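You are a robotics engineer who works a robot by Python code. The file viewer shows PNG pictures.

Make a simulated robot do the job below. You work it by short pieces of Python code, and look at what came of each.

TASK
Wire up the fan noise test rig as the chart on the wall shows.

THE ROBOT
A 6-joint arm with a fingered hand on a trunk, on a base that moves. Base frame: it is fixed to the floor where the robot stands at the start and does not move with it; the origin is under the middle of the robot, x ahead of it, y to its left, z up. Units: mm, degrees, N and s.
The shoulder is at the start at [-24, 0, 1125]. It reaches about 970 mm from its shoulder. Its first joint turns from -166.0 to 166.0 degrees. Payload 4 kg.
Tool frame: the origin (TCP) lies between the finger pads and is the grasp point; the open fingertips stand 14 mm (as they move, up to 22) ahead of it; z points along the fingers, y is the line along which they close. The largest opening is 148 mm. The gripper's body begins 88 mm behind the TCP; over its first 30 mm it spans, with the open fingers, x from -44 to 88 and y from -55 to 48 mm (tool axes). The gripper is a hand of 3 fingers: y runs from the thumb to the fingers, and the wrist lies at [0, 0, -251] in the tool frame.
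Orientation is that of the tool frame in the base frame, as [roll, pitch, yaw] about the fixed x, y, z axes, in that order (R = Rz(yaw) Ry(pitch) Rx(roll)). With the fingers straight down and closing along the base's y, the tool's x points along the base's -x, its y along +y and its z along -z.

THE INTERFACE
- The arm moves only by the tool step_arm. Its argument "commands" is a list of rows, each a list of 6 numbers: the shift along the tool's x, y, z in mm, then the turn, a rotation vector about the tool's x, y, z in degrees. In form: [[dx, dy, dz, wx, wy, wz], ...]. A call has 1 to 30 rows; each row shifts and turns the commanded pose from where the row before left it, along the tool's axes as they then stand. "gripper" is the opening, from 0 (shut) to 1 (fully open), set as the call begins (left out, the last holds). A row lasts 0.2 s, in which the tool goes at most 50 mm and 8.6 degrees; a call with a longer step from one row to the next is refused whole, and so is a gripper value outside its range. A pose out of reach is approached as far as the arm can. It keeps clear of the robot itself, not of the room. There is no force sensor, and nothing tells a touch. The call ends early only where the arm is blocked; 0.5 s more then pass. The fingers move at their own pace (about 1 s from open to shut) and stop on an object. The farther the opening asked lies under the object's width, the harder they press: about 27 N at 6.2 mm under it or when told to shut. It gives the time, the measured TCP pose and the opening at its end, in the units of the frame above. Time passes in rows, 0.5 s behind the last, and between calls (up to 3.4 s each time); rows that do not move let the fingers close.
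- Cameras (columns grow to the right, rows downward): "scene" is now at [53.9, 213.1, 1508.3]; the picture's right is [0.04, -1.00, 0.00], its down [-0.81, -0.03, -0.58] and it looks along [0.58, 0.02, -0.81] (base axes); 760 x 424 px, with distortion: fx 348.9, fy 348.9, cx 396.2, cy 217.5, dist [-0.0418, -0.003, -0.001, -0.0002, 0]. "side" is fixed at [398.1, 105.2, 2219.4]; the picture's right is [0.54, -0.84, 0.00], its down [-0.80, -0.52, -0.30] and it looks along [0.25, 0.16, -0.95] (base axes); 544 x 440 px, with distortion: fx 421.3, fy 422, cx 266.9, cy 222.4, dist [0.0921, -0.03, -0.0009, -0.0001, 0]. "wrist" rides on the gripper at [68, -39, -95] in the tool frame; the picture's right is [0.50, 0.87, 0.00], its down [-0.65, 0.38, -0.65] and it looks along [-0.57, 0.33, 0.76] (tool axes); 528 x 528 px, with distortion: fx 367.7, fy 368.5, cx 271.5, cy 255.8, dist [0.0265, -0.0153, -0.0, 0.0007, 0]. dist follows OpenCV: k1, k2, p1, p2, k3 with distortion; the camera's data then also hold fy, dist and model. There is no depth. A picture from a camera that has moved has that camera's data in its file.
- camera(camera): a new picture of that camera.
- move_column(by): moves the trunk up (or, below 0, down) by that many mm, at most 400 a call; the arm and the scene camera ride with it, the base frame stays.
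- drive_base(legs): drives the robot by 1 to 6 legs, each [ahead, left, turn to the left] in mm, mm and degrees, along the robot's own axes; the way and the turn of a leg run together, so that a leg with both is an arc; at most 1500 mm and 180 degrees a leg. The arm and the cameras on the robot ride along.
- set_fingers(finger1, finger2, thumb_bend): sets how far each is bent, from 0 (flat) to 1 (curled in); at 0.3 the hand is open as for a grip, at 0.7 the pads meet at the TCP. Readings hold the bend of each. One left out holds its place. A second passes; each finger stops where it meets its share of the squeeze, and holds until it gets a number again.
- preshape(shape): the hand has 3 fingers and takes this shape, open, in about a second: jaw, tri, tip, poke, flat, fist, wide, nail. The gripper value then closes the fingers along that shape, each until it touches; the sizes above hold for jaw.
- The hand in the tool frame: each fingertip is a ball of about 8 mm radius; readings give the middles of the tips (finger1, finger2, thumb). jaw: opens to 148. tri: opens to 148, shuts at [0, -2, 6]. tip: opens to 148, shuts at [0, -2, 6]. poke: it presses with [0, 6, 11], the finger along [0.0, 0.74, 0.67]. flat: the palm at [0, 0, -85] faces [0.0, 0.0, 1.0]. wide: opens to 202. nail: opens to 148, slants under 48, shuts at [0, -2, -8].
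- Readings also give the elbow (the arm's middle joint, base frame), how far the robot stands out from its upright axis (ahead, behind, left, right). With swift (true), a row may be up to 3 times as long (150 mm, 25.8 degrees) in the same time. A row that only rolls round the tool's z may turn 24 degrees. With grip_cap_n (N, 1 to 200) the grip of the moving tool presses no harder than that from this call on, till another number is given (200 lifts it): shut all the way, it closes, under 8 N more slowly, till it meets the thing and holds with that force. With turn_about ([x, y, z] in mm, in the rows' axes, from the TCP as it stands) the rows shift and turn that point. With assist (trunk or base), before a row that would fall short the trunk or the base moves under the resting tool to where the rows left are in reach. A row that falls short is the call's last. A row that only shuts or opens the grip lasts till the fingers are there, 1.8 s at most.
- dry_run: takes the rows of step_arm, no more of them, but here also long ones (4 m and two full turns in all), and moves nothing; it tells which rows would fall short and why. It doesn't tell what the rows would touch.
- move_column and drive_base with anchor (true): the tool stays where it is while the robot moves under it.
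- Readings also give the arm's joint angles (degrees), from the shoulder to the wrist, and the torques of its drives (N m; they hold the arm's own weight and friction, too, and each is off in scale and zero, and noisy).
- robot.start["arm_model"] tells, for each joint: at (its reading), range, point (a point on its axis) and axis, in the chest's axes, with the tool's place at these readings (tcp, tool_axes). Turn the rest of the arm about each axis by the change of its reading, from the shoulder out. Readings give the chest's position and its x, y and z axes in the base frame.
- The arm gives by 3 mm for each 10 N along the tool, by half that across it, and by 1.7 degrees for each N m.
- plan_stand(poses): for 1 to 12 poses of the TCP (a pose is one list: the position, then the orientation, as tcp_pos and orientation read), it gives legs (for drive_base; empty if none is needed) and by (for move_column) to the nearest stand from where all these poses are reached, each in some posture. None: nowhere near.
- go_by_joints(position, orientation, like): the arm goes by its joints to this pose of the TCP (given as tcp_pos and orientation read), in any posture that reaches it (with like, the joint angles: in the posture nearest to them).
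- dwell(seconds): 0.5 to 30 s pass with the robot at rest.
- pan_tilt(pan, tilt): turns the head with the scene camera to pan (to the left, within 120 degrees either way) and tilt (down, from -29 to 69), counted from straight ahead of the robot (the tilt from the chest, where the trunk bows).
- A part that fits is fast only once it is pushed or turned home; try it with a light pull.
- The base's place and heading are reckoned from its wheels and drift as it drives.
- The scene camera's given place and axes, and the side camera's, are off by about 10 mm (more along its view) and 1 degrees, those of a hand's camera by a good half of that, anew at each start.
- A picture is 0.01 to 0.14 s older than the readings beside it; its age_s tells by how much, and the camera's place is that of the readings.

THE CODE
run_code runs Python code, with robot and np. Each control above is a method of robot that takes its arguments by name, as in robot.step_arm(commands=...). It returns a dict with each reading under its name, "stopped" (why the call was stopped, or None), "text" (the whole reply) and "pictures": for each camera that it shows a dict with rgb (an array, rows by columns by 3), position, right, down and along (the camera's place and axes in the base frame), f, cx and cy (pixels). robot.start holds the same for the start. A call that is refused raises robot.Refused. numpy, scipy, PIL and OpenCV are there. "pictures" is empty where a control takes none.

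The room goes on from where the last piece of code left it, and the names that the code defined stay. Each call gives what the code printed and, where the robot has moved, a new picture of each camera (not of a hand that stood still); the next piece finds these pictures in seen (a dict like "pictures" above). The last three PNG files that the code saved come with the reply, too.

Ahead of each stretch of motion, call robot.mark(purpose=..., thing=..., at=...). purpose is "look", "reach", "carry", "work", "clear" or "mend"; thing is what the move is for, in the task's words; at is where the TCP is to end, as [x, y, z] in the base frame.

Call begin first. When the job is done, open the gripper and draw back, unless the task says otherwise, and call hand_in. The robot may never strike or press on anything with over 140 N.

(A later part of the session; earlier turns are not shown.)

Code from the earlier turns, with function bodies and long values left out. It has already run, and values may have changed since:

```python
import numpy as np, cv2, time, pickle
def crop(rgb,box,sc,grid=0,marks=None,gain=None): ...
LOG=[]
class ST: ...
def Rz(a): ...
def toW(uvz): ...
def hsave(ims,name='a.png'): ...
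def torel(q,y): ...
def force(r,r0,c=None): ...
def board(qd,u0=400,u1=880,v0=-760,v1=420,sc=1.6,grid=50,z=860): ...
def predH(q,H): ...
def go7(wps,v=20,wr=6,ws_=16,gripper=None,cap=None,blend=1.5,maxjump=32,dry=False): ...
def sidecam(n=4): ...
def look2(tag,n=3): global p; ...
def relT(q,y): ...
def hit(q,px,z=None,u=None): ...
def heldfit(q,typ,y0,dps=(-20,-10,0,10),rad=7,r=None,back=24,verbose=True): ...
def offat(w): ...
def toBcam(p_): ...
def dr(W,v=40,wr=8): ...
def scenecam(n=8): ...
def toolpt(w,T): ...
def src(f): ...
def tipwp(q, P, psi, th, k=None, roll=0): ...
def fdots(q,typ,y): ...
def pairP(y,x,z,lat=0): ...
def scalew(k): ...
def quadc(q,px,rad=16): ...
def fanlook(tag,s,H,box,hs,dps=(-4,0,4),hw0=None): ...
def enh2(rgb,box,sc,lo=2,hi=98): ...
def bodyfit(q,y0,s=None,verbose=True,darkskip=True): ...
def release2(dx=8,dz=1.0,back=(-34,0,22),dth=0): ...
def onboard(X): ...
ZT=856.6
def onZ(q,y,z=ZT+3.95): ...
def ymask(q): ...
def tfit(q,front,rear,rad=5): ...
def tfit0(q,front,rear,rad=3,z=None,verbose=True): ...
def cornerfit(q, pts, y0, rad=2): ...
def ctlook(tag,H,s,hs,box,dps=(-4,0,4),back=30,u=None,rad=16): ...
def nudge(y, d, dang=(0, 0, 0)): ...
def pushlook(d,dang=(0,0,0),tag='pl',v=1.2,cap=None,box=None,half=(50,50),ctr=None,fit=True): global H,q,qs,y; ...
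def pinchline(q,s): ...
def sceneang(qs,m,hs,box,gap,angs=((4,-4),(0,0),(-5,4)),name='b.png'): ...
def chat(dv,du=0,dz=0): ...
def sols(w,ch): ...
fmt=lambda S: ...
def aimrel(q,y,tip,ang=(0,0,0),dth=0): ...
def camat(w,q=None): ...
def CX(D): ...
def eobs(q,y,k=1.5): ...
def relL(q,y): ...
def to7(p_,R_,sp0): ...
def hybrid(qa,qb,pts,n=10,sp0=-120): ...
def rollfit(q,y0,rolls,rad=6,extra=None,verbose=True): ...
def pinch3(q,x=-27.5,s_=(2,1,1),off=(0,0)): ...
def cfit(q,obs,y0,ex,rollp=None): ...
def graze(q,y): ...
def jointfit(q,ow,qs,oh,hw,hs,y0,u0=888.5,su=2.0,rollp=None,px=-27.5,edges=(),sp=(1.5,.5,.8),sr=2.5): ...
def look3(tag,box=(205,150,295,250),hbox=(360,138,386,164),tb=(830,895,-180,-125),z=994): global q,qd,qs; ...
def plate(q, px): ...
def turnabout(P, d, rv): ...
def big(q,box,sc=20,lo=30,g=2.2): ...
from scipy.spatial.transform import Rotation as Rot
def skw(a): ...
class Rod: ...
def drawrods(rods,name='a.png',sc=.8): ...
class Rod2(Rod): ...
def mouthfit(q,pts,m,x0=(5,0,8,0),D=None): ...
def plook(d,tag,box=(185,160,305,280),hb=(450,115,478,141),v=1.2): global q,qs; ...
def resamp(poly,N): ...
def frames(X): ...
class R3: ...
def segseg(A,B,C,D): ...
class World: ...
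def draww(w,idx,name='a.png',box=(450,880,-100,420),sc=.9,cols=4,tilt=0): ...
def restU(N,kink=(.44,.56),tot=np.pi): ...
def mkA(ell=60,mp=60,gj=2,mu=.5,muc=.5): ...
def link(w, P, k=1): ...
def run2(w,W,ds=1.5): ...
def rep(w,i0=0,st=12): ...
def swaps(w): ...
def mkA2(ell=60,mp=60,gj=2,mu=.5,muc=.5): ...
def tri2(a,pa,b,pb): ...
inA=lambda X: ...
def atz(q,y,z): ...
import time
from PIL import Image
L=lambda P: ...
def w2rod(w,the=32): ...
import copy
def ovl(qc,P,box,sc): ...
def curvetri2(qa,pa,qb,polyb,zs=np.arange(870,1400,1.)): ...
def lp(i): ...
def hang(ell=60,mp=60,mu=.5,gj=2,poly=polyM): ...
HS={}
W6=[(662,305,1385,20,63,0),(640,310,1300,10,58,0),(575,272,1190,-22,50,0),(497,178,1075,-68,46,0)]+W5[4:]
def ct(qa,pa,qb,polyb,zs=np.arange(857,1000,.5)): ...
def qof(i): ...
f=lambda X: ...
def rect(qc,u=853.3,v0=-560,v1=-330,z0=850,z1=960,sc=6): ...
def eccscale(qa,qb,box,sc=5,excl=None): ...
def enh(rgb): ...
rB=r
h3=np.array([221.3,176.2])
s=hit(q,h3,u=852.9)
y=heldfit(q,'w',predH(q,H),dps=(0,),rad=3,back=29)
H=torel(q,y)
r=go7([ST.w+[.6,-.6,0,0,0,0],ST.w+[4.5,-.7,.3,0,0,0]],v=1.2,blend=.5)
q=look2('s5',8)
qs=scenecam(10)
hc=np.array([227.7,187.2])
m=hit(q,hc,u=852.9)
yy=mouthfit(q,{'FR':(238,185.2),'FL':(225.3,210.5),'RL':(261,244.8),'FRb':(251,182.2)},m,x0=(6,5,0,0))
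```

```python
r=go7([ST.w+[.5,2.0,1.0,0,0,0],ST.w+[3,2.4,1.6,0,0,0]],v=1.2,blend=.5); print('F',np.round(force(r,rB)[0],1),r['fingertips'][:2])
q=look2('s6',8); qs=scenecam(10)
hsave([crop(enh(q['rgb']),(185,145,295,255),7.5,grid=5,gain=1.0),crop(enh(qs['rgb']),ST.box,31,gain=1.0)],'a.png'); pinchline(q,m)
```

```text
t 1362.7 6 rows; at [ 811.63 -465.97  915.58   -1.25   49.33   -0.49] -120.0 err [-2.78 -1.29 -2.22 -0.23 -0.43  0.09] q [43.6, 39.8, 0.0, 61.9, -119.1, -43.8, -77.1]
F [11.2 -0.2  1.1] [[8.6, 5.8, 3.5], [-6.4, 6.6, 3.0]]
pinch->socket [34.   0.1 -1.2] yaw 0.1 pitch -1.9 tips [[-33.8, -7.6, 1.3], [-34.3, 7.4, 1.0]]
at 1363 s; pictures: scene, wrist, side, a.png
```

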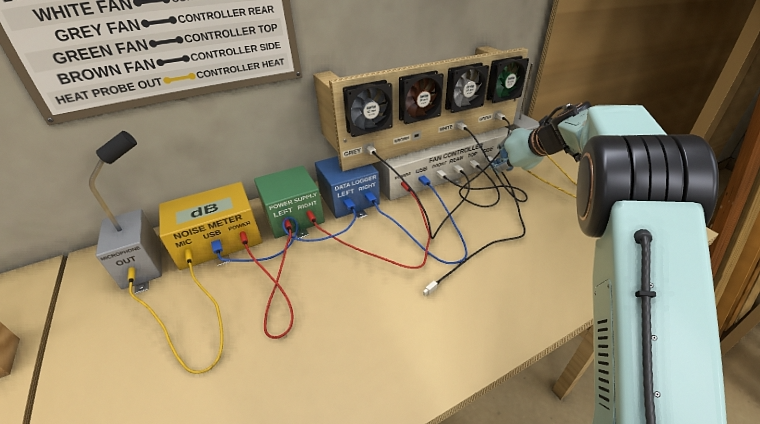

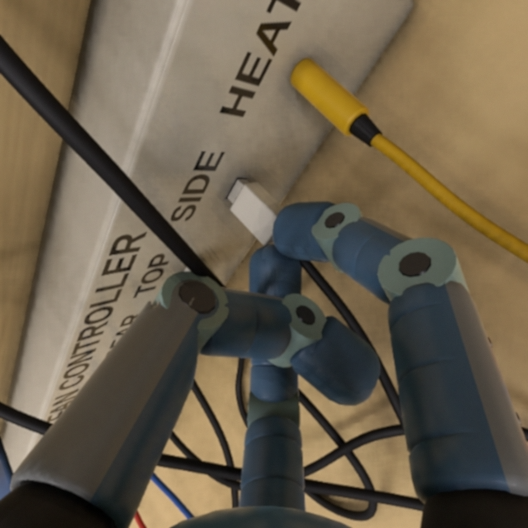

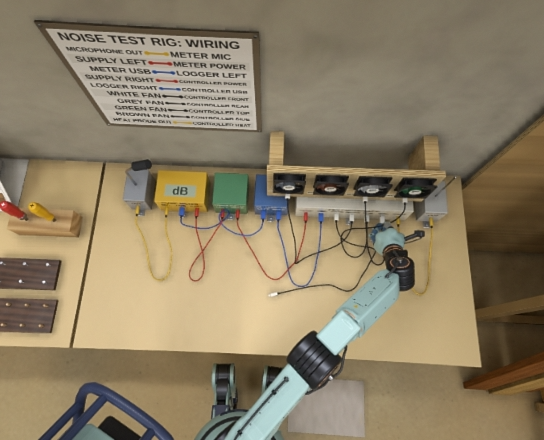

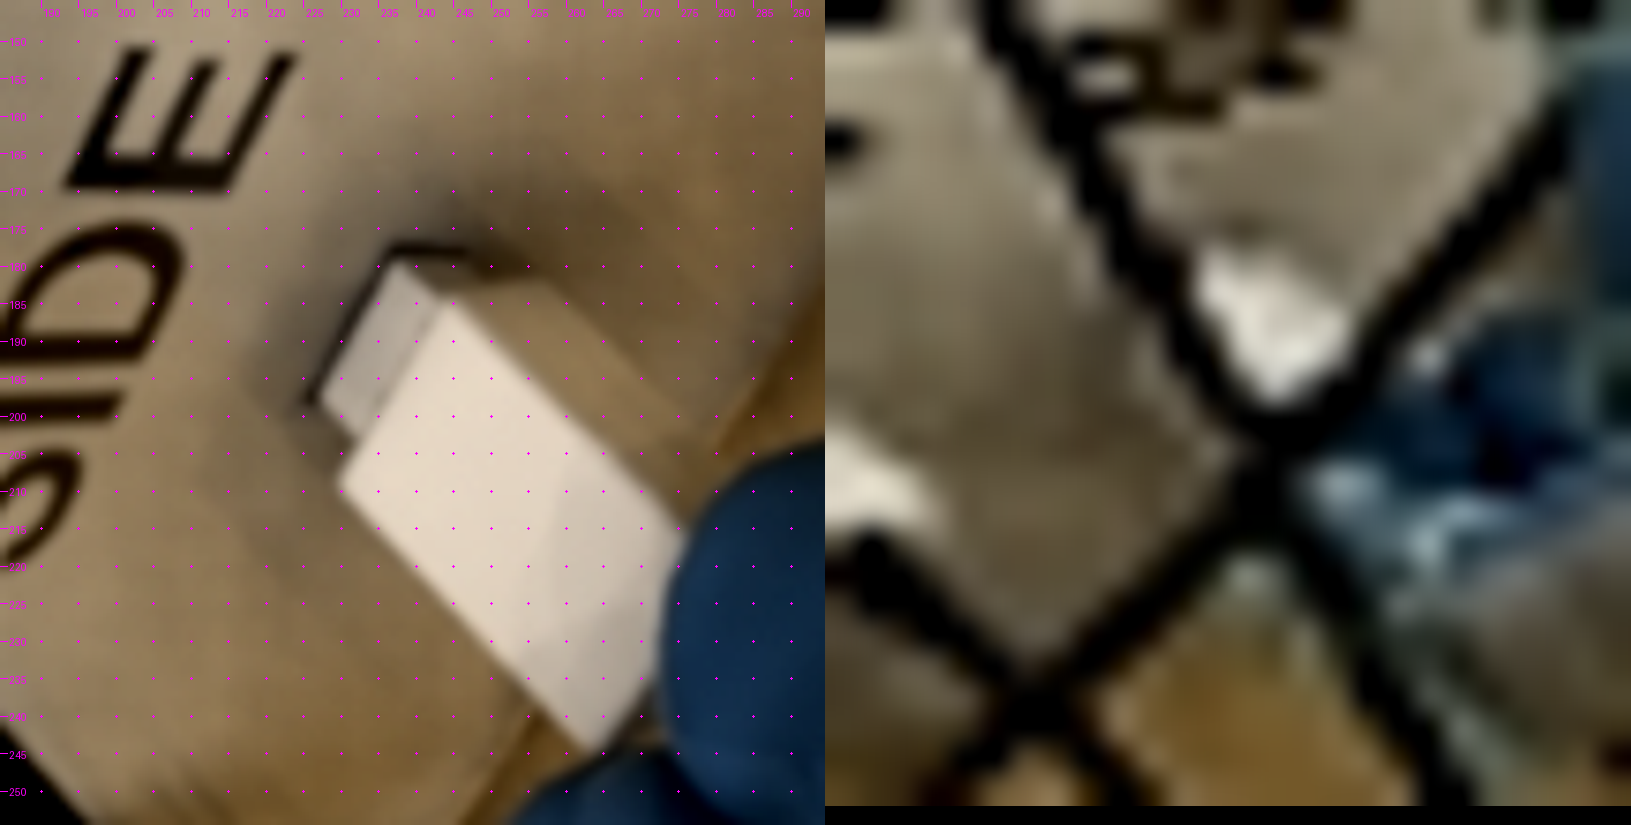

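```python
r=go7([ST.w+[5,.4,.6,0,0,0]],v=1.2,blend=.5); print('F',np.round(force(r,rB)[0],1),r['fingertips'][:2])
q=look2('s7',8); qs=scenecam(10)
hsave([crop(enh(q['rgb']),(185,145,295,255),7.5,grid=5,gain=1.0),crop(enh(qs['rgb']),ST.box,31,gain=1.0)],'a.png'); pinchline(q,m)
```

```text
t 1364.4 6 rows; at [ 816.63 -465.57  916.18   -1.25   49.33   -0.49] -120.0 err [-2.04 -1.61 -1.92 -0.23 -0.43 -0.01] q [43.3, 40.2, 0.0, 60.7, -119.9, -43.9, -76.0]
F [13.3  0.4  0.2] [[8.7, 7.2, 4.2], [-6.4, 6.6, 3.0]]
pinch->socket [29.9  1.3 -2.5] yaw 2.4 pitch -4.7 tips [[-29.8, -8.8, 1.9], [-30.0, 6.3, 3.0]]
at 1364 s; pictures: scene, wrist, side, a.png
```

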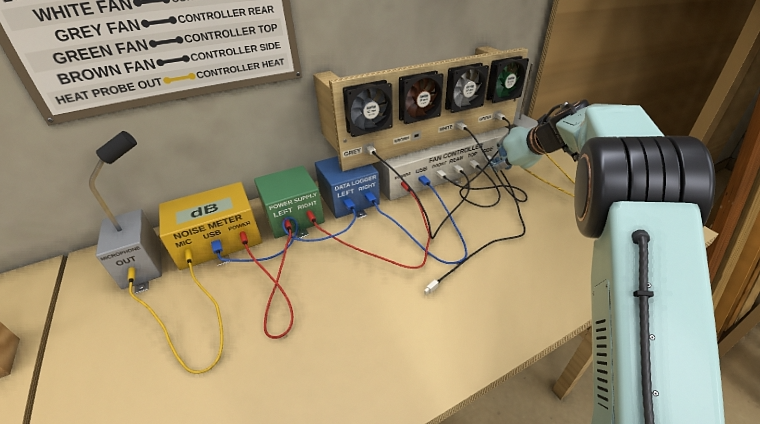

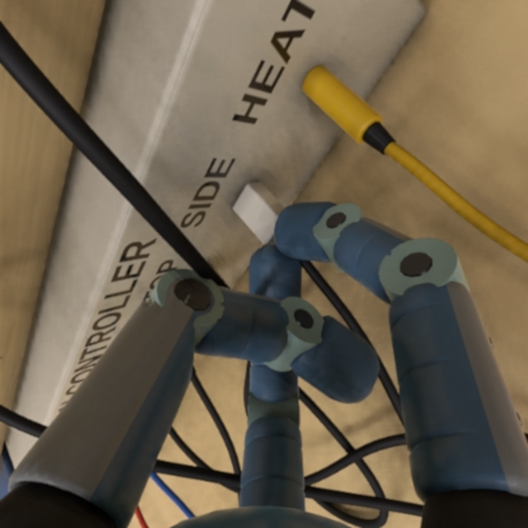

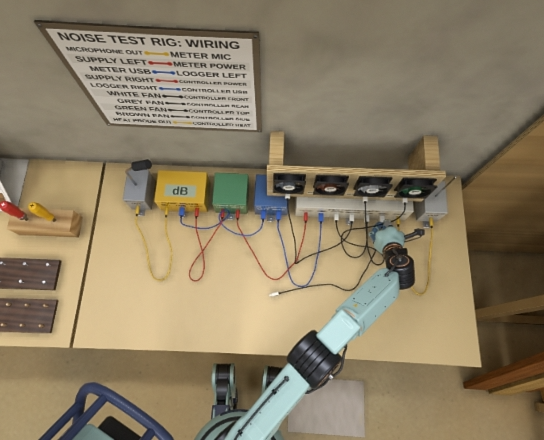

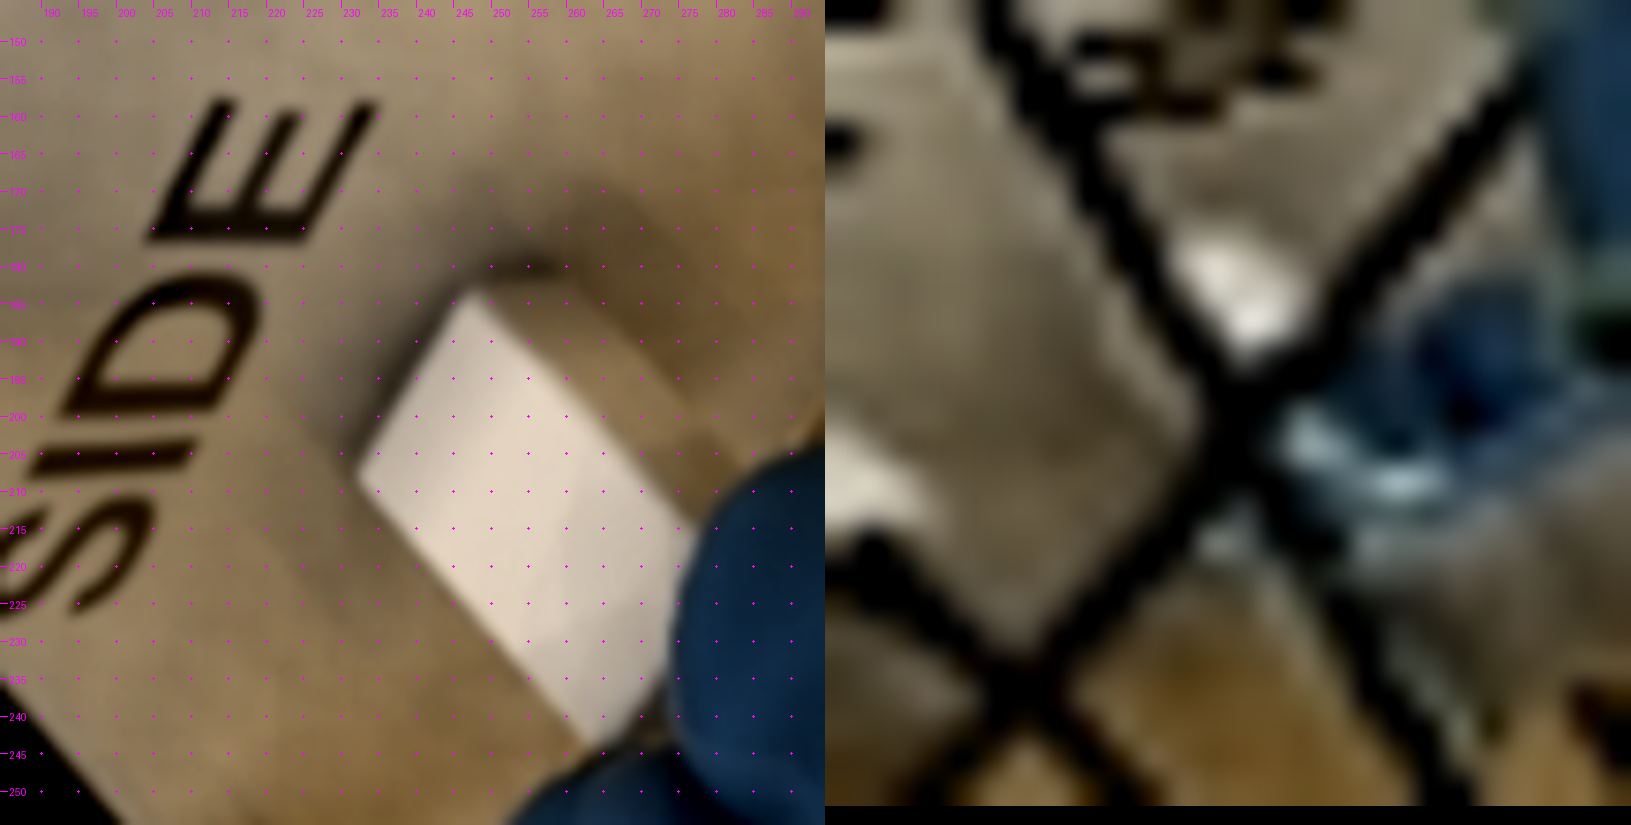

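```python
print(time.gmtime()[3:6]); print(ST.w, ST.r['time'], LOG[-1]['tag'])
r_=robot.camera(camera='wrist'); print(r_['text'][:400])
print(np.abs(r_['pictures']['wrist']['rgb'].astype(float)-q['rgb']).mean())
```

```text
(14, 20, 58)
[ 816.63 -465.57  916.18   -1.25   49.33   -0.49] 1364.4 s7
taken
8.139129218319558
at 1364 s; pictures: none, as the robot has not moved
```

```python
q7=q
r=go7([ST.w+[3.2,.3,.1,0,0,0]],v=1.2,blend=.5); print('F',np.round(force(r,rB)[0],1),r['fingertips'][:2])
q=look2('s8',8); qs=scenecam(10)
hsave([crop(enh(q7['rgb']),(185,145,295,255),7.5,grid=5,gain=1.0),crop(enh(q['rgb']),(185,145,295,255),7.5,grid=5,gain=1.0)],'a.png'); pinchline(q,m)
```

```text
t 1365.5 4 rows; at [ 819.83 -465.27  916.28   -1.25   49.33   -0.49] -120.0 err [-7.66 -1.87 -0.42 -0.23 -0.43 -0.01] q [43.2, 40.4, 0.0, 60.2, -120.4, -44.0, -75.4]
F [19.4 -0.8 -1.4] [[8.7, 7.2, 4.2], [-6.4, 6.6, 3.0]]
pinch->socket [29.5  0.6 -2.5] yaw 1.1 pitch -4.8 tips [[-29.4, -8.1, 1.9], [-29.6, 7.0, 3.0]]
at 1366 s; pictures: scene, wrist, side, a.png
```

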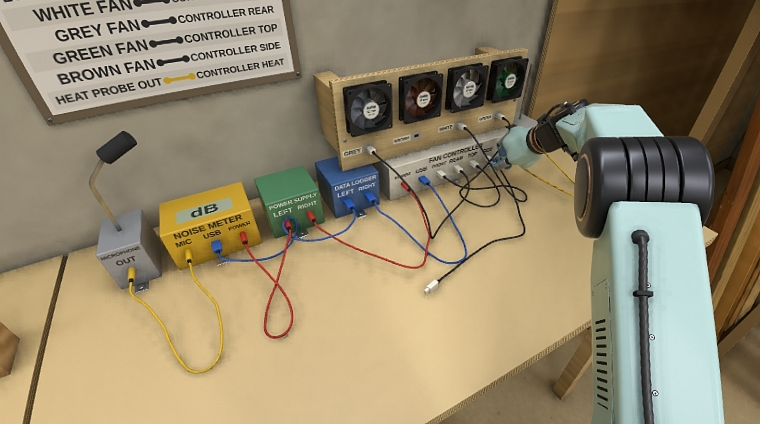

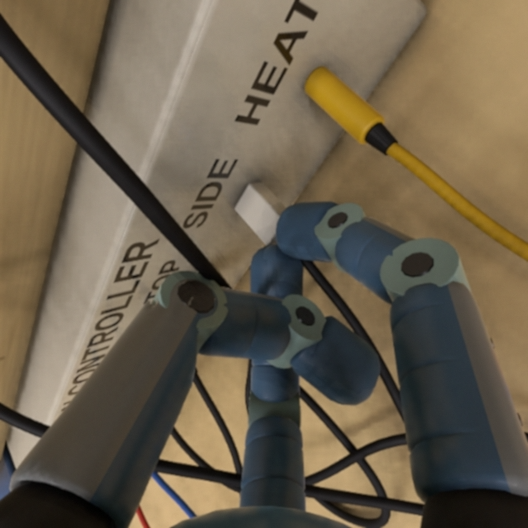

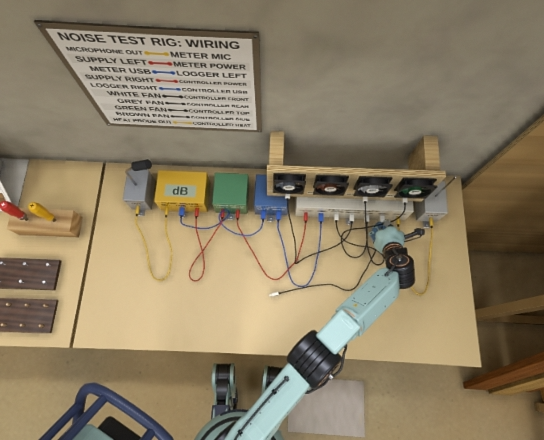

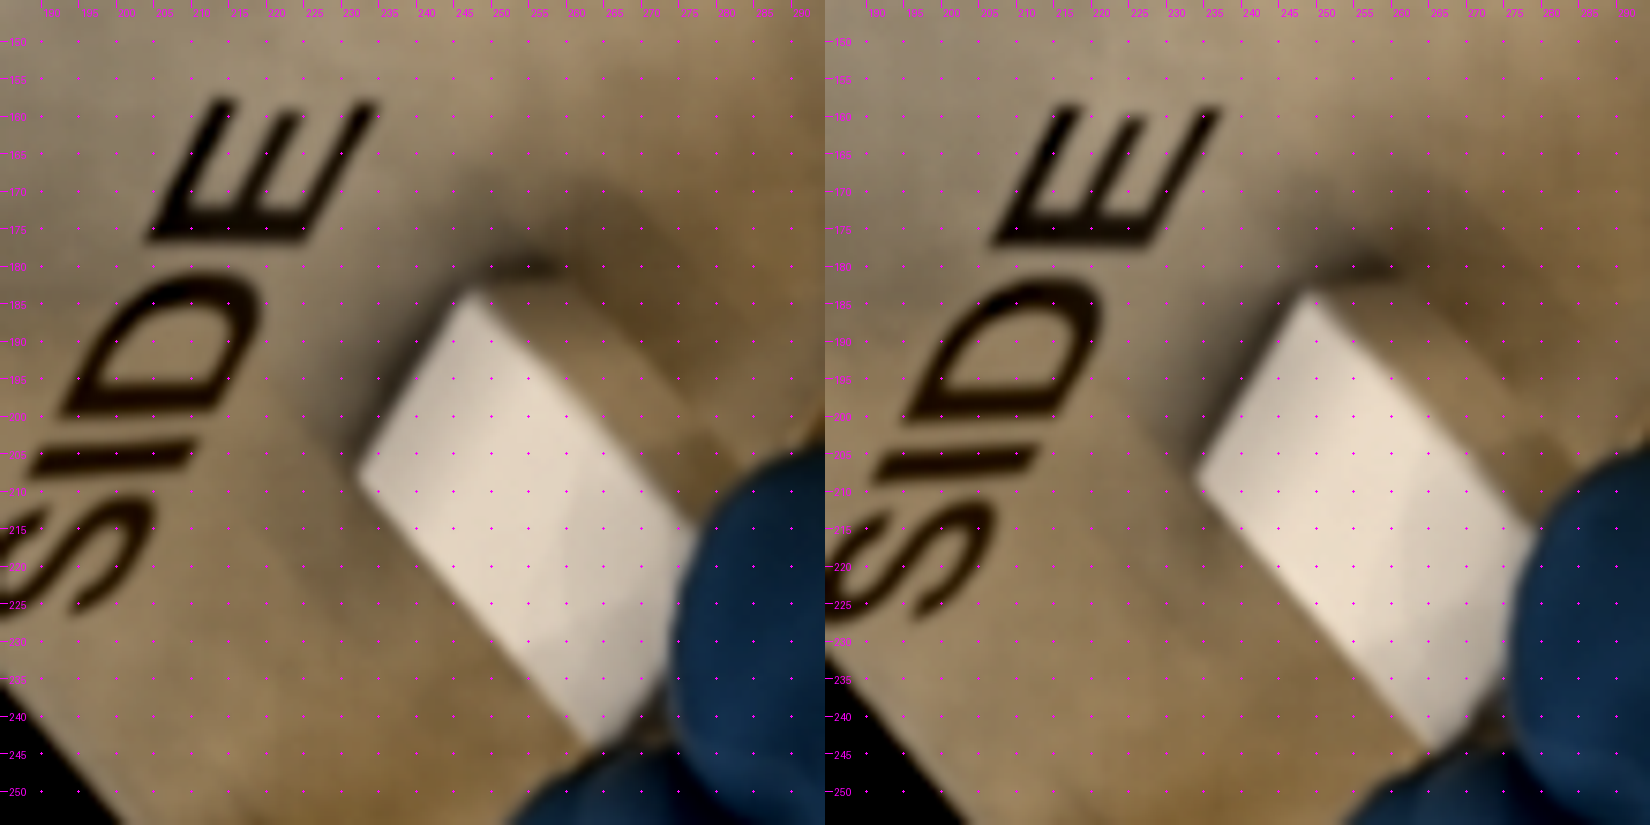

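```python
r=release2(dx=9,dz=.7,back=(-50,0,30))
q=look2('s9',8); qs=scenecam(8); qd=sidecam(6)
Image.fromarray(np.vstack([rect(q,sc=5,v0=-545,v1=-345),rect(qof(len(LOG)-2),sc=5,v0=-545,v1=-345)])).save('a.png')
board(qd,480,900,-640,120,2,50,858).save('b.png')
crop(qs['rgb'],(410,268,455,305),18).save('c.png')
```

```text
t 1366.7 5 rows; at [ 810.83 -465.27  915.58   -1.25   49.33   -0.49] -120.0 err [-0.48 -1.96 -0.94 -0.23 -0.23 -0.01] q [43.4, 39.7, 0.0, 62.0, -118.9, -43.5, -77.2]
[ 2.55  2.61 -0.74] [[9.8, 4.7, 4.2], [-5.6, 4.7, 1.9]]
[[13.3, 8.2, 5.4], [-13.0, 8.0, 4.0], [0.0, 27.1, -43.5]]
t 1370.4 10 rows; at [ 760.83 -465.27  945.58   -1.25   49.33   -0.49] -120.0 err [ 0.16  0.19 -2.66 -0.03 -0.03 -0.11] q [47.2, 32.2, 0.0, 72.0, -115.5, -45.8, -83.1]
at 1370 s; pictures: scene, wrist, side, a.png, b.png, c.png
```

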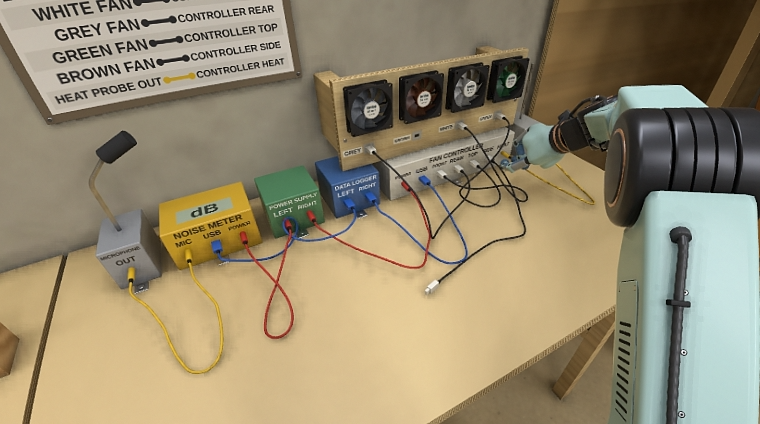

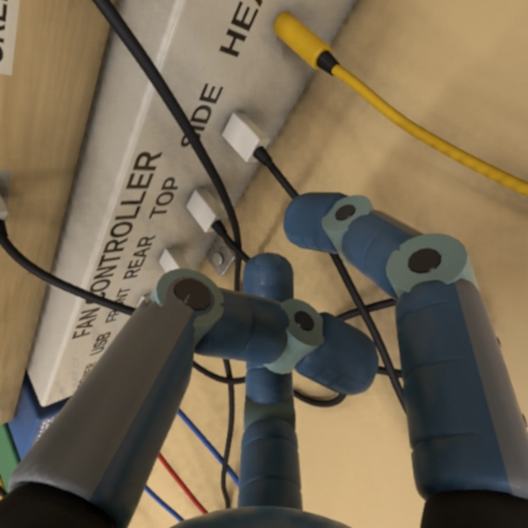

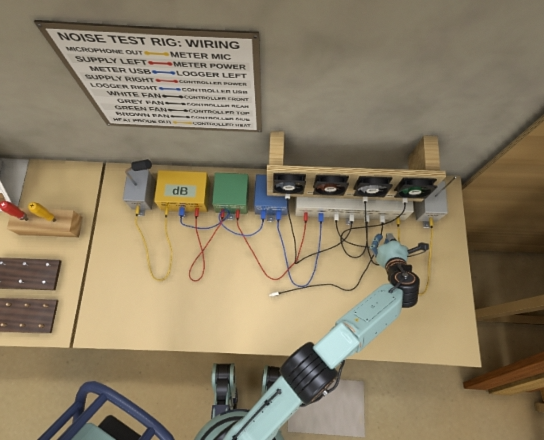

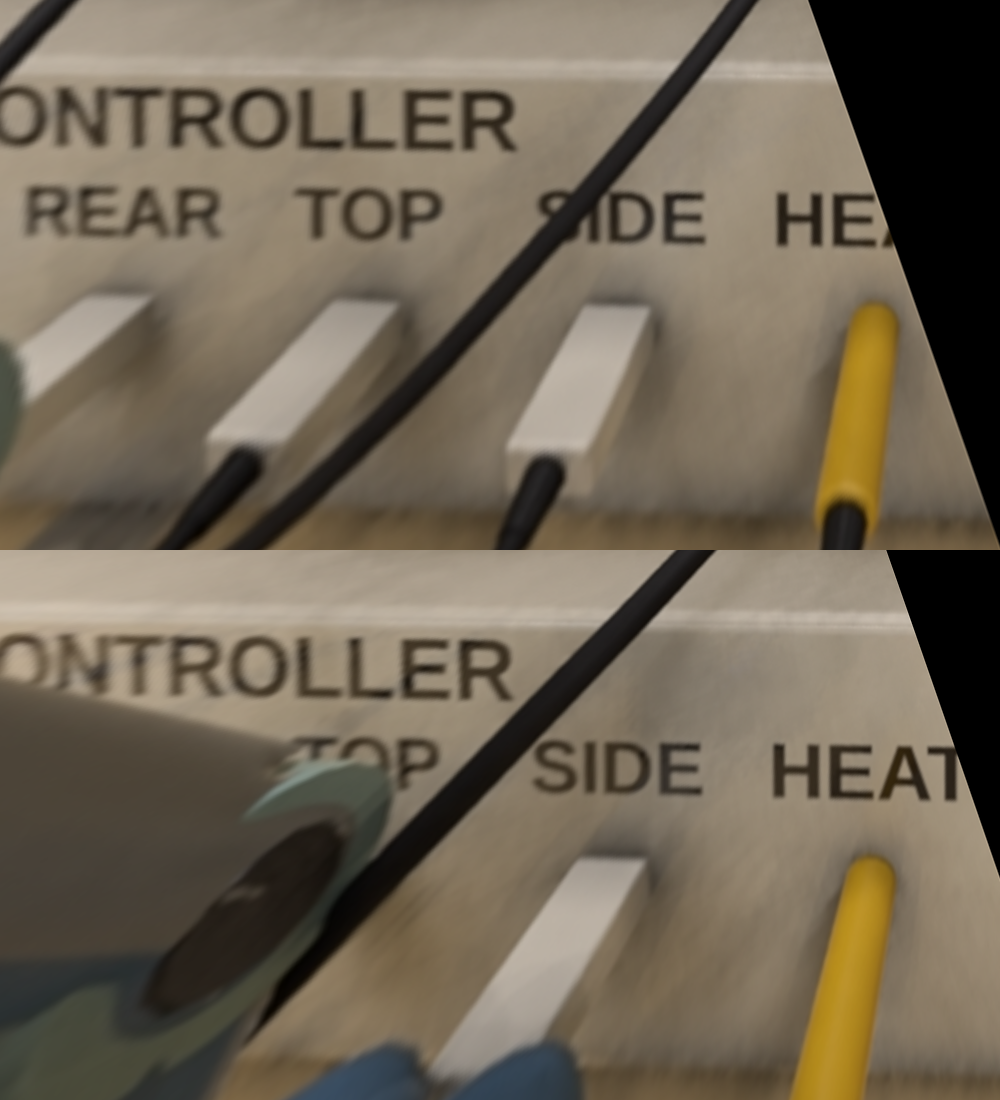

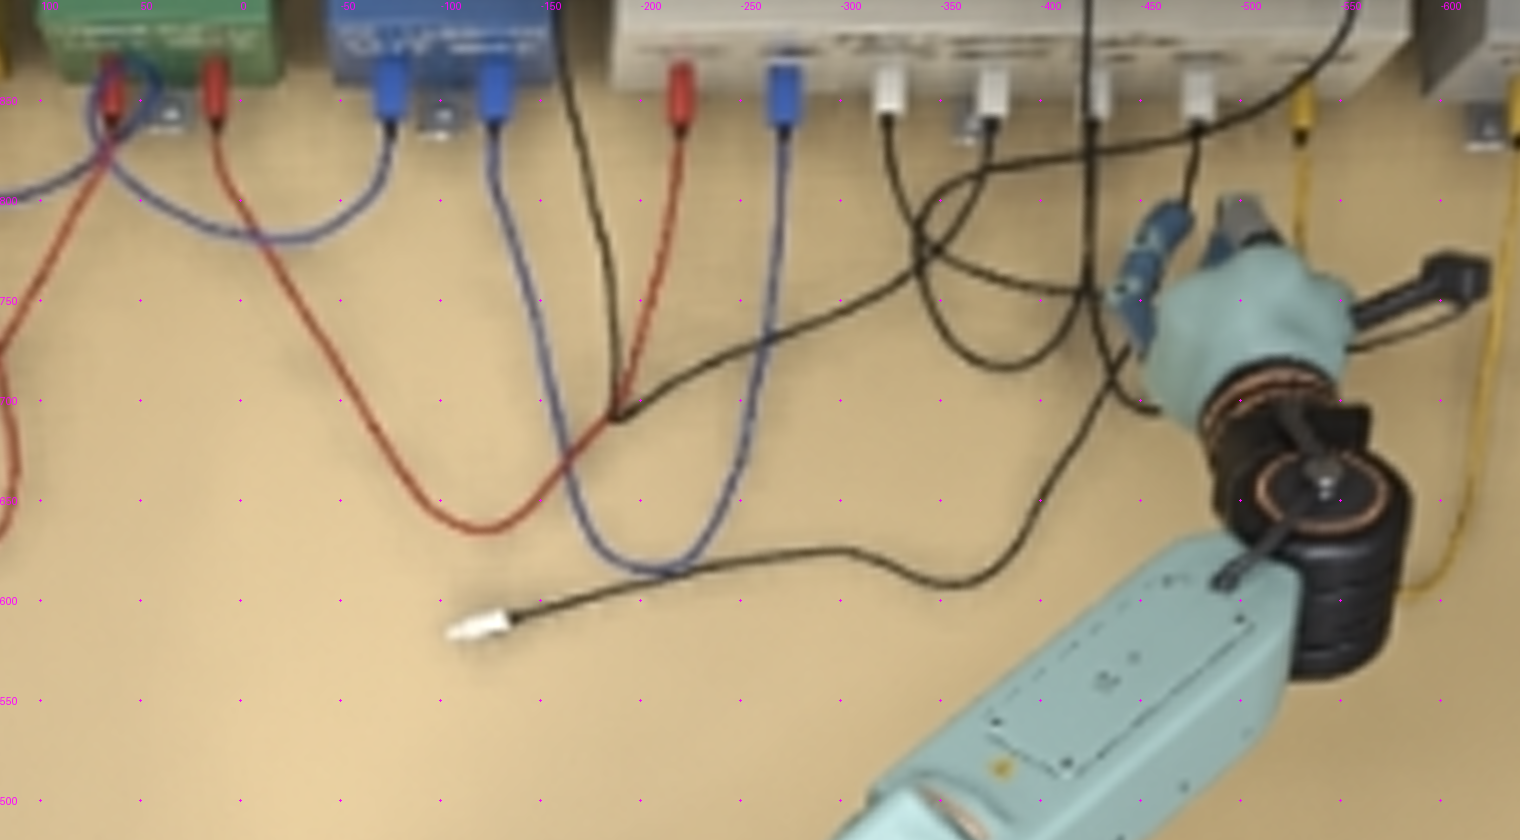

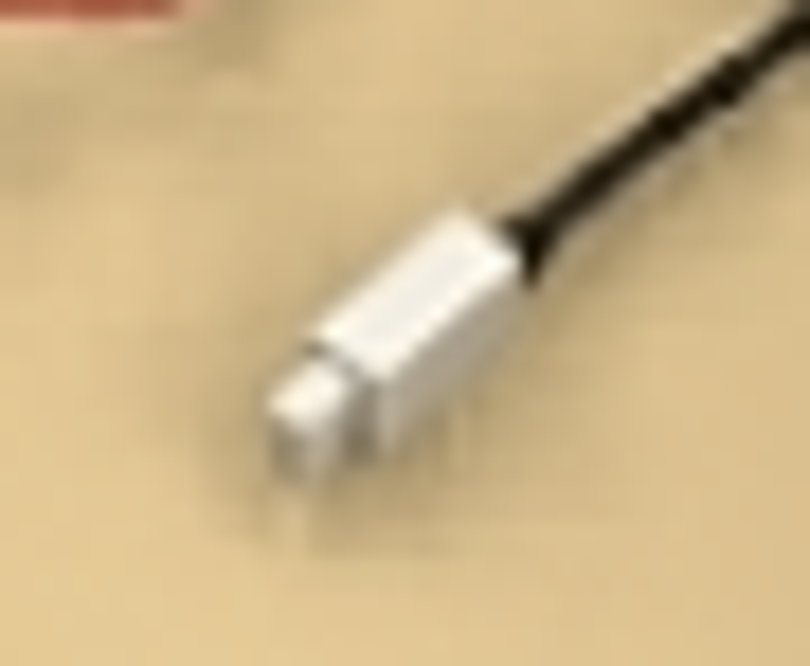

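```python
for i in range(525,538): print(i,LOG[i]['tag'],np.round(LOG[i]['w'],1),LOG[i]['r']['time'],LOG[i]['r']['fingertips'][:2])
ims=[np.array(crop(lp(i),(150,100,370,320),1.9)) for i in range(526,534)]
Image.fromarray(np.vstack([np.hstack(ims[:4]),np.hstack(ims[4:])])).save('a.png')
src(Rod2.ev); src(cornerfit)
```

```text
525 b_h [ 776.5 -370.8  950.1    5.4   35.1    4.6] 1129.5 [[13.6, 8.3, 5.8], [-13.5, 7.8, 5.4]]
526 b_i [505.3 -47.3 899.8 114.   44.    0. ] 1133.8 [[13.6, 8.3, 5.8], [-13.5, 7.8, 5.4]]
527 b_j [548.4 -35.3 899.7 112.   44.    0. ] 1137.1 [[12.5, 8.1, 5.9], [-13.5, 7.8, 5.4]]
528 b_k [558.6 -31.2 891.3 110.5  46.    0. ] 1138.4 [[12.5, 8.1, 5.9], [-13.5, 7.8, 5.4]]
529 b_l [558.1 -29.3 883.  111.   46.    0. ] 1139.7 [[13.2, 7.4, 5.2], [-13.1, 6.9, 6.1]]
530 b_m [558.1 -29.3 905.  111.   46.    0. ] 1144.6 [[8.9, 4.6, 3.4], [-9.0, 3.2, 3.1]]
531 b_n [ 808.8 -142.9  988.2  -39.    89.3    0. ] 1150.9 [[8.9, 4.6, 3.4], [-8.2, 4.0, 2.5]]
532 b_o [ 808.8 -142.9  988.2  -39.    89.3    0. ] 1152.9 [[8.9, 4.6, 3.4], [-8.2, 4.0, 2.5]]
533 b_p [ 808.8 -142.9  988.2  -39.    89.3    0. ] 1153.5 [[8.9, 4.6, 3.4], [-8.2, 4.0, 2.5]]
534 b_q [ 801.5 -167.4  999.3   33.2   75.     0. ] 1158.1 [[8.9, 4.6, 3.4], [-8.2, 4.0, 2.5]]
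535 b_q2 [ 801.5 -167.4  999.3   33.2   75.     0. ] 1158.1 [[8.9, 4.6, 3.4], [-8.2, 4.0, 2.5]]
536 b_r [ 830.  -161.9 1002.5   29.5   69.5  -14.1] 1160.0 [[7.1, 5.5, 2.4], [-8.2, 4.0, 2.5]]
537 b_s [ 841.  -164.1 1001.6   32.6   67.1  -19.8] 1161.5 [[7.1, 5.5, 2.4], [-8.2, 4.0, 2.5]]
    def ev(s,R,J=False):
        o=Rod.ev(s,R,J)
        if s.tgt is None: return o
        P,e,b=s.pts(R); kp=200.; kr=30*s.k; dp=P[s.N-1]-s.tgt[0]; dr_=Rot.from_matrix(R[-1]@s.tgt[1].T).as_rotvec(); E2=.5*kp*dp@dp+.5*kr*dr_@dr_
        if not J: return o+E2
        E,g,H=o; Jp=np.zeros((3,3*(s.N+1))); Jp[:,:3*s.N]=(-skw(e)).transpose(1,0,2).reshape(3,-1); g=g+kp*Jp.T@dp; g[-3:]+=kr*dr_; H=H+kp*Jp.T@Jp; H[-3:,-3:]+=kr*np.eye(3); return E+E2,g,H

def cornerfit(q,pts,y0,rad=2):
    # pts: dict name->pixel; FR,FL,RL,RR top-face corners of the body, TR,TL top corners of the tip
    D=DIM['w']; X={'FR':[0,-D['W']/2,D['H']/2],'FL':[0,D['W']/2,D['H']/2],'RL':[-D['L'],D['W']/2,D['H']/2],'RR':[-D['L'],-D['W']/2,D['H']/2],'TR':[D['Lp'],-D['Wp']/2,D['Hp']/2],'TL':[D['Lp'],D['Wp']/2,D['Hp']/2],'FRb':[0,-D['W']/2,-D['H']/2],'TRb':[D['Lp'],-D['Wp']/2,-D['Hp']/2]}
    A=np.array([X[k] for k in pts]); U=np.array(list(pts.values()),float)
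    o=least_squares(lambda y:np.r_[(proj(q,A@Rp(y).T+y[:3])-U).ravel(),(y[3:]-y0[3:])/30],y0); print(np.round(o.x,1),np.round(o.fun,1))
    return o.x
at 1370 s; pictures: a.png
```

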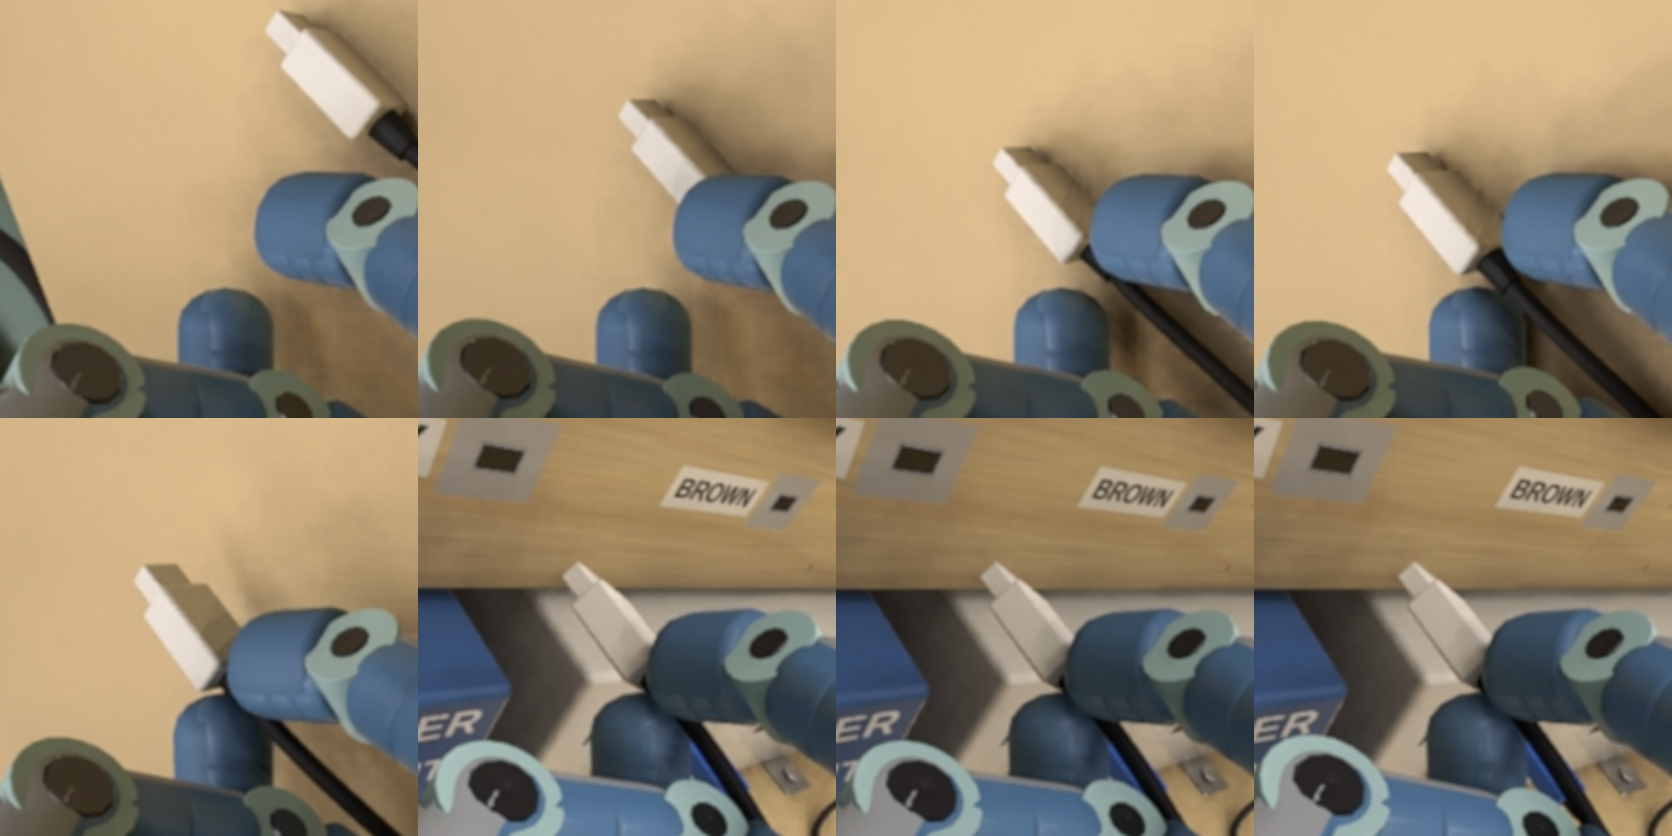

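```python
qsb=toBcam(qs)
def trace(qc,pts,half=4,step=2.):
    g=qc['rgb'].astype(np.float32).mean(2); P=np.array(pts,float); out=[]
    for a,b in zip(P[:-1],P[1:]):
        t=(b-a)/np.linalg.norm(b-a); n=np.array([-t[1],t[0]])
        for f in np.arange(0,np.linalg.norm(b-a),step):
            c=a+t*f; o=np.arange(-half,half+.01,.25); U=(c+o[:,None]*n).astype(np.float32); v=cv2.remap(g,U[None,:,0],U[None,:,1],cv2.INTER_LINEAR)[0]
            w=np.maximum(v.max()*.8-v,0)**2; out.append(c+n*(w@o)/max(w.sum(),1e-6))
    return np.array(out)
pd=trace(qd,[(281,292.5),(295,289.5),(315,286.5),(331,285.5),(342,289),(350,290),(357,285),(364,271)],3,1.)
ps=trace(qs,[(440,279),(452,270),(466,260),(487,245),(498,240),(510,238.5),(520,236),(524,230),(521,215)],4,6.)
X=curvetri2(qsb,ps,qd,pd,zs=np.arange(845,920,.25)); print(np.round(X,1))
hsave([crop(qs['rgb'],(420,190,545,300),6.5,marks=None),crop(qd['rgb'],(265,250,385,305),7.5)],'a.png')
```

```text
[[ 595.8 -141.8  846.2    0.5]
 [ 596.5 -152.5  850.     0. ]
 [ 601.6 -168.   845.8    0. ]
 [ 602.9 -174.2  846.5    0. ]
 [ 606.7 -188.1  846.     0. ]
 [ 612.1 -202.9  845.     0.1]
 [ 614.7 -215.2  845.     0.1]
 [ 616.9 -229.5  845.     0.3]
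 [ 619.7 -244.3  845.     0.2]
 [ 622.1 -259.2  845.     0. ]
 [ 624.5 -274.5  845.     0.1]
 [ 624.5 -279.1  845.     0.3]
 [ 625.9 -294.5  845.     0.2]
 [ 624.2 -308.9  845.     0.5]
 [ 624.1 -309.1  845.     0.5]
 [ 620.6 -322.4  845.     0.2]
 [ 615.3 -333.8  846.5    0. ]
 [ 615.3 -333.9  846.5    0. ]
 [ 611.  -346.2  847.8    0. ]
 [ 609.3 -356.4  846.8    0. ]
 [ 612.2 -371.5  849.8    0. ]
 [ 610.3 -368.2  857.5    0. ]
 [ 602.7 -346.5  889.     0. ]
 [ 649.6 -401.2  847.     0. ]]
at 1370 s; pictures: a.png
```

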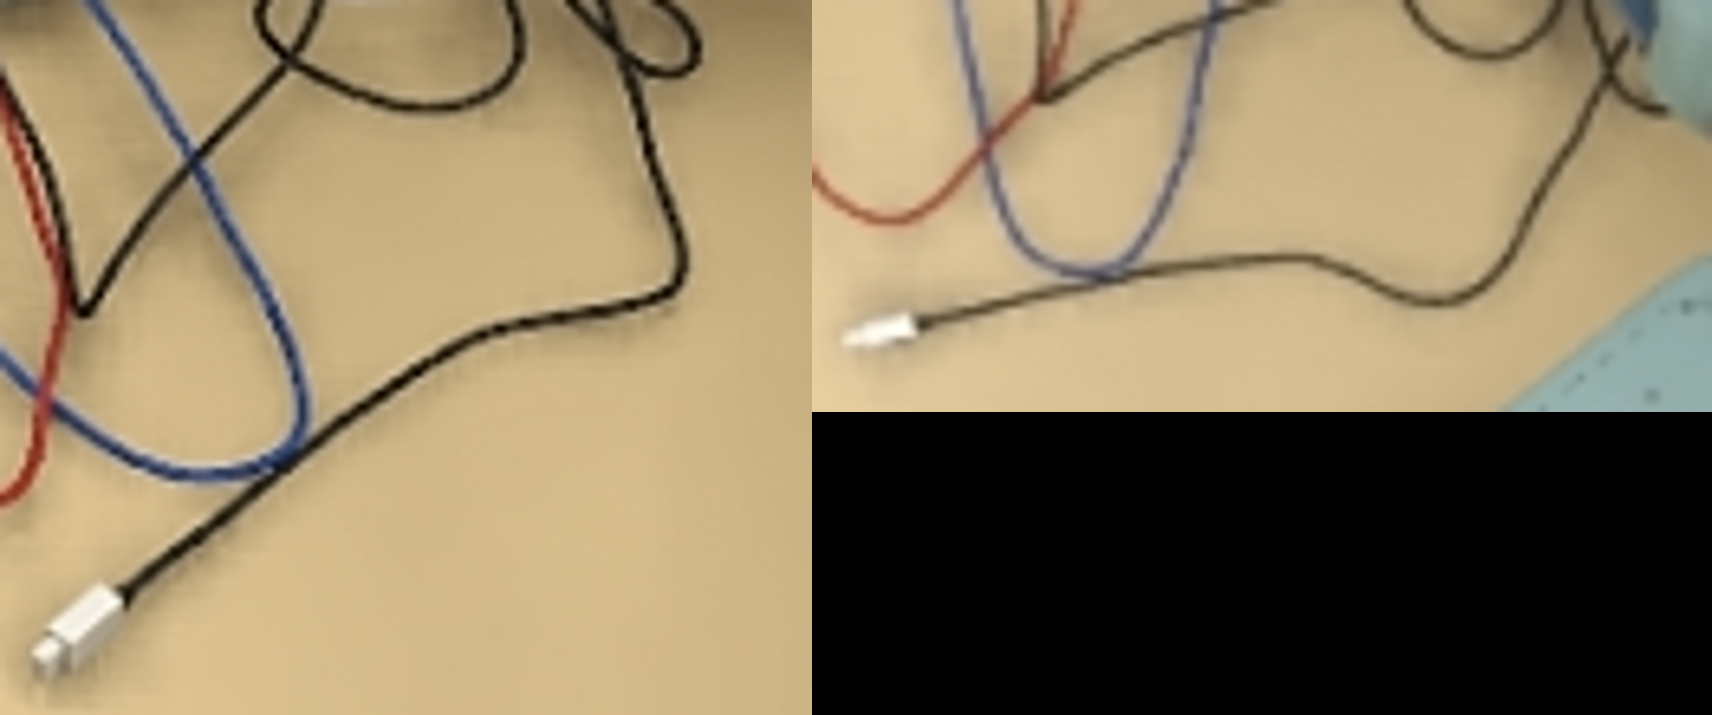

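```python
print(np.round([hit(qd,p_,z=859)[:2] for p_ in pd[::6]],0).tolist())
res_={}
for sg in (-1,1):
    s_=copy.deepcopy(HS[70,60,.7]); s_.kw=np.sqrt(np.array([1.2,1,1])*s_.k); e0=np.r_[s_.x0,13.3,38]
    s_.run([e0]+[w2rod(w) for w in W6[:6]],ds=10)
    s_.run([w2rod(W6[5]),w2rod((540,-335,912,-46,44)),[595,-432,8,-40,5]],ds=8)
    R1=s_.R[-1].copy(); p1=s_.P[s_.N-1].copy()
    for f in np.linspace(.1,1,10):
        s_.tgt=(np.r_[p1[:2],4.5+2.8*f],R1@Rot.from_euler('x',sg*90*f,degrees=True).as_matrix()); s_.step(s_.x0,s_.R0)
    for k in range(10): s_.step(s_.x0,s_.R0)
    res_[sg]=s_; print(sg,np.round(s_.P[6:24],1).tolist())
```

```text
[[593.0, -142.0], [597.0, -161.0], [603.0, -180.0], [608.0, -197.0], [613.0, -216.0], [616.0, -235.0], [619.0, -252.0], [622.0, -271.0], [624.0, -290.0], [623.0, -308.0], [616.0, -326.0], [610.0, -342.0], [608.0, -361.0], [614.0, -376.0], [627.0, -388.0], [645.0, -398.0], [663.0, -407.0]]
-1 [[548.8, -301.2, 1.9], [542.0, -282.4, 2.0], [532.6, -264.8, 2.1], [520.6, -248.7, 2.2], [508.9, -233.7, 2.1], [504.2, -215.4, 1.9], [509.2, -197.5, 1.7], [519.8, -180.7, 1.9], [530.7, -164.0, 2.4], [538.1, -145.4, 2.0], [544.3, -126.4, 1.9], [549.1, -107.0, 1.9], [552.6, -87.3, 1.9], [555.3, -67.4, 2.2], [557.1, -47.5, 2.5], [558.5, -27.6, 3.5], [559.6, -7.7, 5.2], [560.7, 12.2, 6.8]]
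1 [[549.1, -301.2, 1.9], [542.4, -282.3, 1.9], [533.0, -264.6, 1.8], [521.0, -248.7, 1.8], [509.2, -233.6, 2.5], [504.6, -215.4, 4.0], [509.9, -197.6, 4.8], [520.5, -180.8, 3.8], [531.3, -164.1, 2.0], [538.6, -145.4, 1.9], [544.6, -126.4, 1.9], [549.3, -107.0, 1.9], [552.8, -87.3, 1.9], [555.4, -67.4, 1.9], [557.1, -47.5, 2.6], [558.4, -27.6, 3.8], [559.5, -7.6, 5.3], [560.6, 12.3, 6.8]]
at 1370 s; pictures: none, as the robot has not moved
```

```python
yE=np.array([585.,-113.,ZT+7.2,106,0,0])   # body front of the plug on edge, from the side view
yE[:2]-=[2,5]
T3=np.array(ST.r['fingertips'])
for ro in (-25,25):
    w=tipwp(None,pairP(yE,-14,24,17),106,46,k=1,roll=ro)
    print(ro,np.round(w,1),[np.round((toolpt(w,T3[k])+offat(w)-yE[:3])@Rz(106),1).tolist() for k in range(3)],[np.round(s_).astype(int).tolist() for s_ in sols(w,ST.ch)])
print(ST.q)
```

```text
-25 [ 577.8 -145.2  911.4  106.    46.   -25. ] [[-14.3, -8.4, 34.2], [-14.0, 17.0, 24.0], [-60.9, 10.8, 44.3]] [[38, 19, 0, 100, 47, 90, 4]]
25 [ 593.6 -140.6  899.6  106.    46.    25. ] [[-14.3, -7.1, 11.1], [-14.0, 17.0, 24.0], [-60.9, -2.5, 32.3]] [[25, 34, 0, 73, -155, -110, -126], [25, 34, 0, 73, 25, 110, 54]]
[47.2, 32.2, 0.0, 72.0, -115.5, -45.8, -83.1]
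at 1370 s; pictures: none, as the robot has not moved
```

```python
for ps,th,ro in [(98,46,-19),(100,42,-20),(95,44,-22),(100,46,-16)]:
    w=tipwp(None,pairP(yE,-14,10,17),ps,th,k=1,roll=ro)
    print(ps,th,ro,np.round(w,1),[np.round((toolpt(w,T3[k])+offat(w)-yE[:3])@Rz(106),1).tolist() for k in range(3)],[np.round(s_).astype(int).tolist() for s_ in sols(w,ST.ch)])
wh=tipwp(None,pairP(yE,-20,24,20),98,44,k=1,roll=-19)
W=[(715,-462,975,4,48,0),(640,-400,995,28,46,0),(590,-290,975,64,45,-6),tuple(wh+[4,-45,22,-10,0,5]),tuple(wh)]
go7(W,v=[18,26,28,20,10],wr=7.5,dry=True); dr(W,v=24,wr=7.5)
```

```text
98 46 -19 [ 578.8 -145.7  896.8   98.    46.   -19. ] [[-18.0, -9.0, 17.5], [-14.0, 17.0, 10.0], [-61.6, 15.3, 29.6]] [[38, 18, 0, 103, -132, -85, -168], [38, 18, 0, 103, 48, 85, 12]]
100 42 -20 [ 578.3 -144.2  897.6  100.    42.   -20. ] [[-17.2, -9.0, 18.0], [-14.0, 17.0, 10.0], [-60.1, 15.0, 32.7]] [[38, 16, 0, 104, -133, -82, -169], [38, 16, 0, 104, 47, 82, 11]]
95 44 -22 [ 576.9 -145.6  897.5   95.    44.   -22. ] [[-19.3, -8.3, 18.9], [-14.0, 17.0, 10.0], [-60.7, 19.3, 31.5]] [[39, 16, 0, 107, -129, -81, -170], [39, 16, 0, 107, 51, 81, 10]]
100 46 -16 [ 580.4 -145.2  896.4  100.    46.   -16. ] [[-17.1, -9.5, 16.1], [-14.0, 17.0, 10.0], [-61.6, 12.7, 29.1]] [[37, 20, 0, 100, -135, -87, -165], [37, 20, 0, 100, 45, 87, 15]]
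dry 23 0.0 6.3 [[48, 31, 72, -116, -48, -84], [51, 29, 74, -117, -54, -86], [54, 27, 76, -118, -64, -93], [57, 25, 78, -121, -75, -102], [56, 23, 81, -123, -82, -114], [55, 21, 85, -127, -87, -126], [52, 19, 89, -130, -90, -137], [48, 18, 93, -132, -89, -146], [45, 17, 97, -133, -88, -154], [42, 17, 99, -133, -87, -159], [40, 16, 101, -133, -86, -163], [39, 16, 102, -133, -85, -166]] [  39.   16.    0.  102. -133.  -85. -166.]
19 [0.  5.9] q1 min 39.0 every row is in reach
at 1370 s; pictures: scene, wrist, side
```

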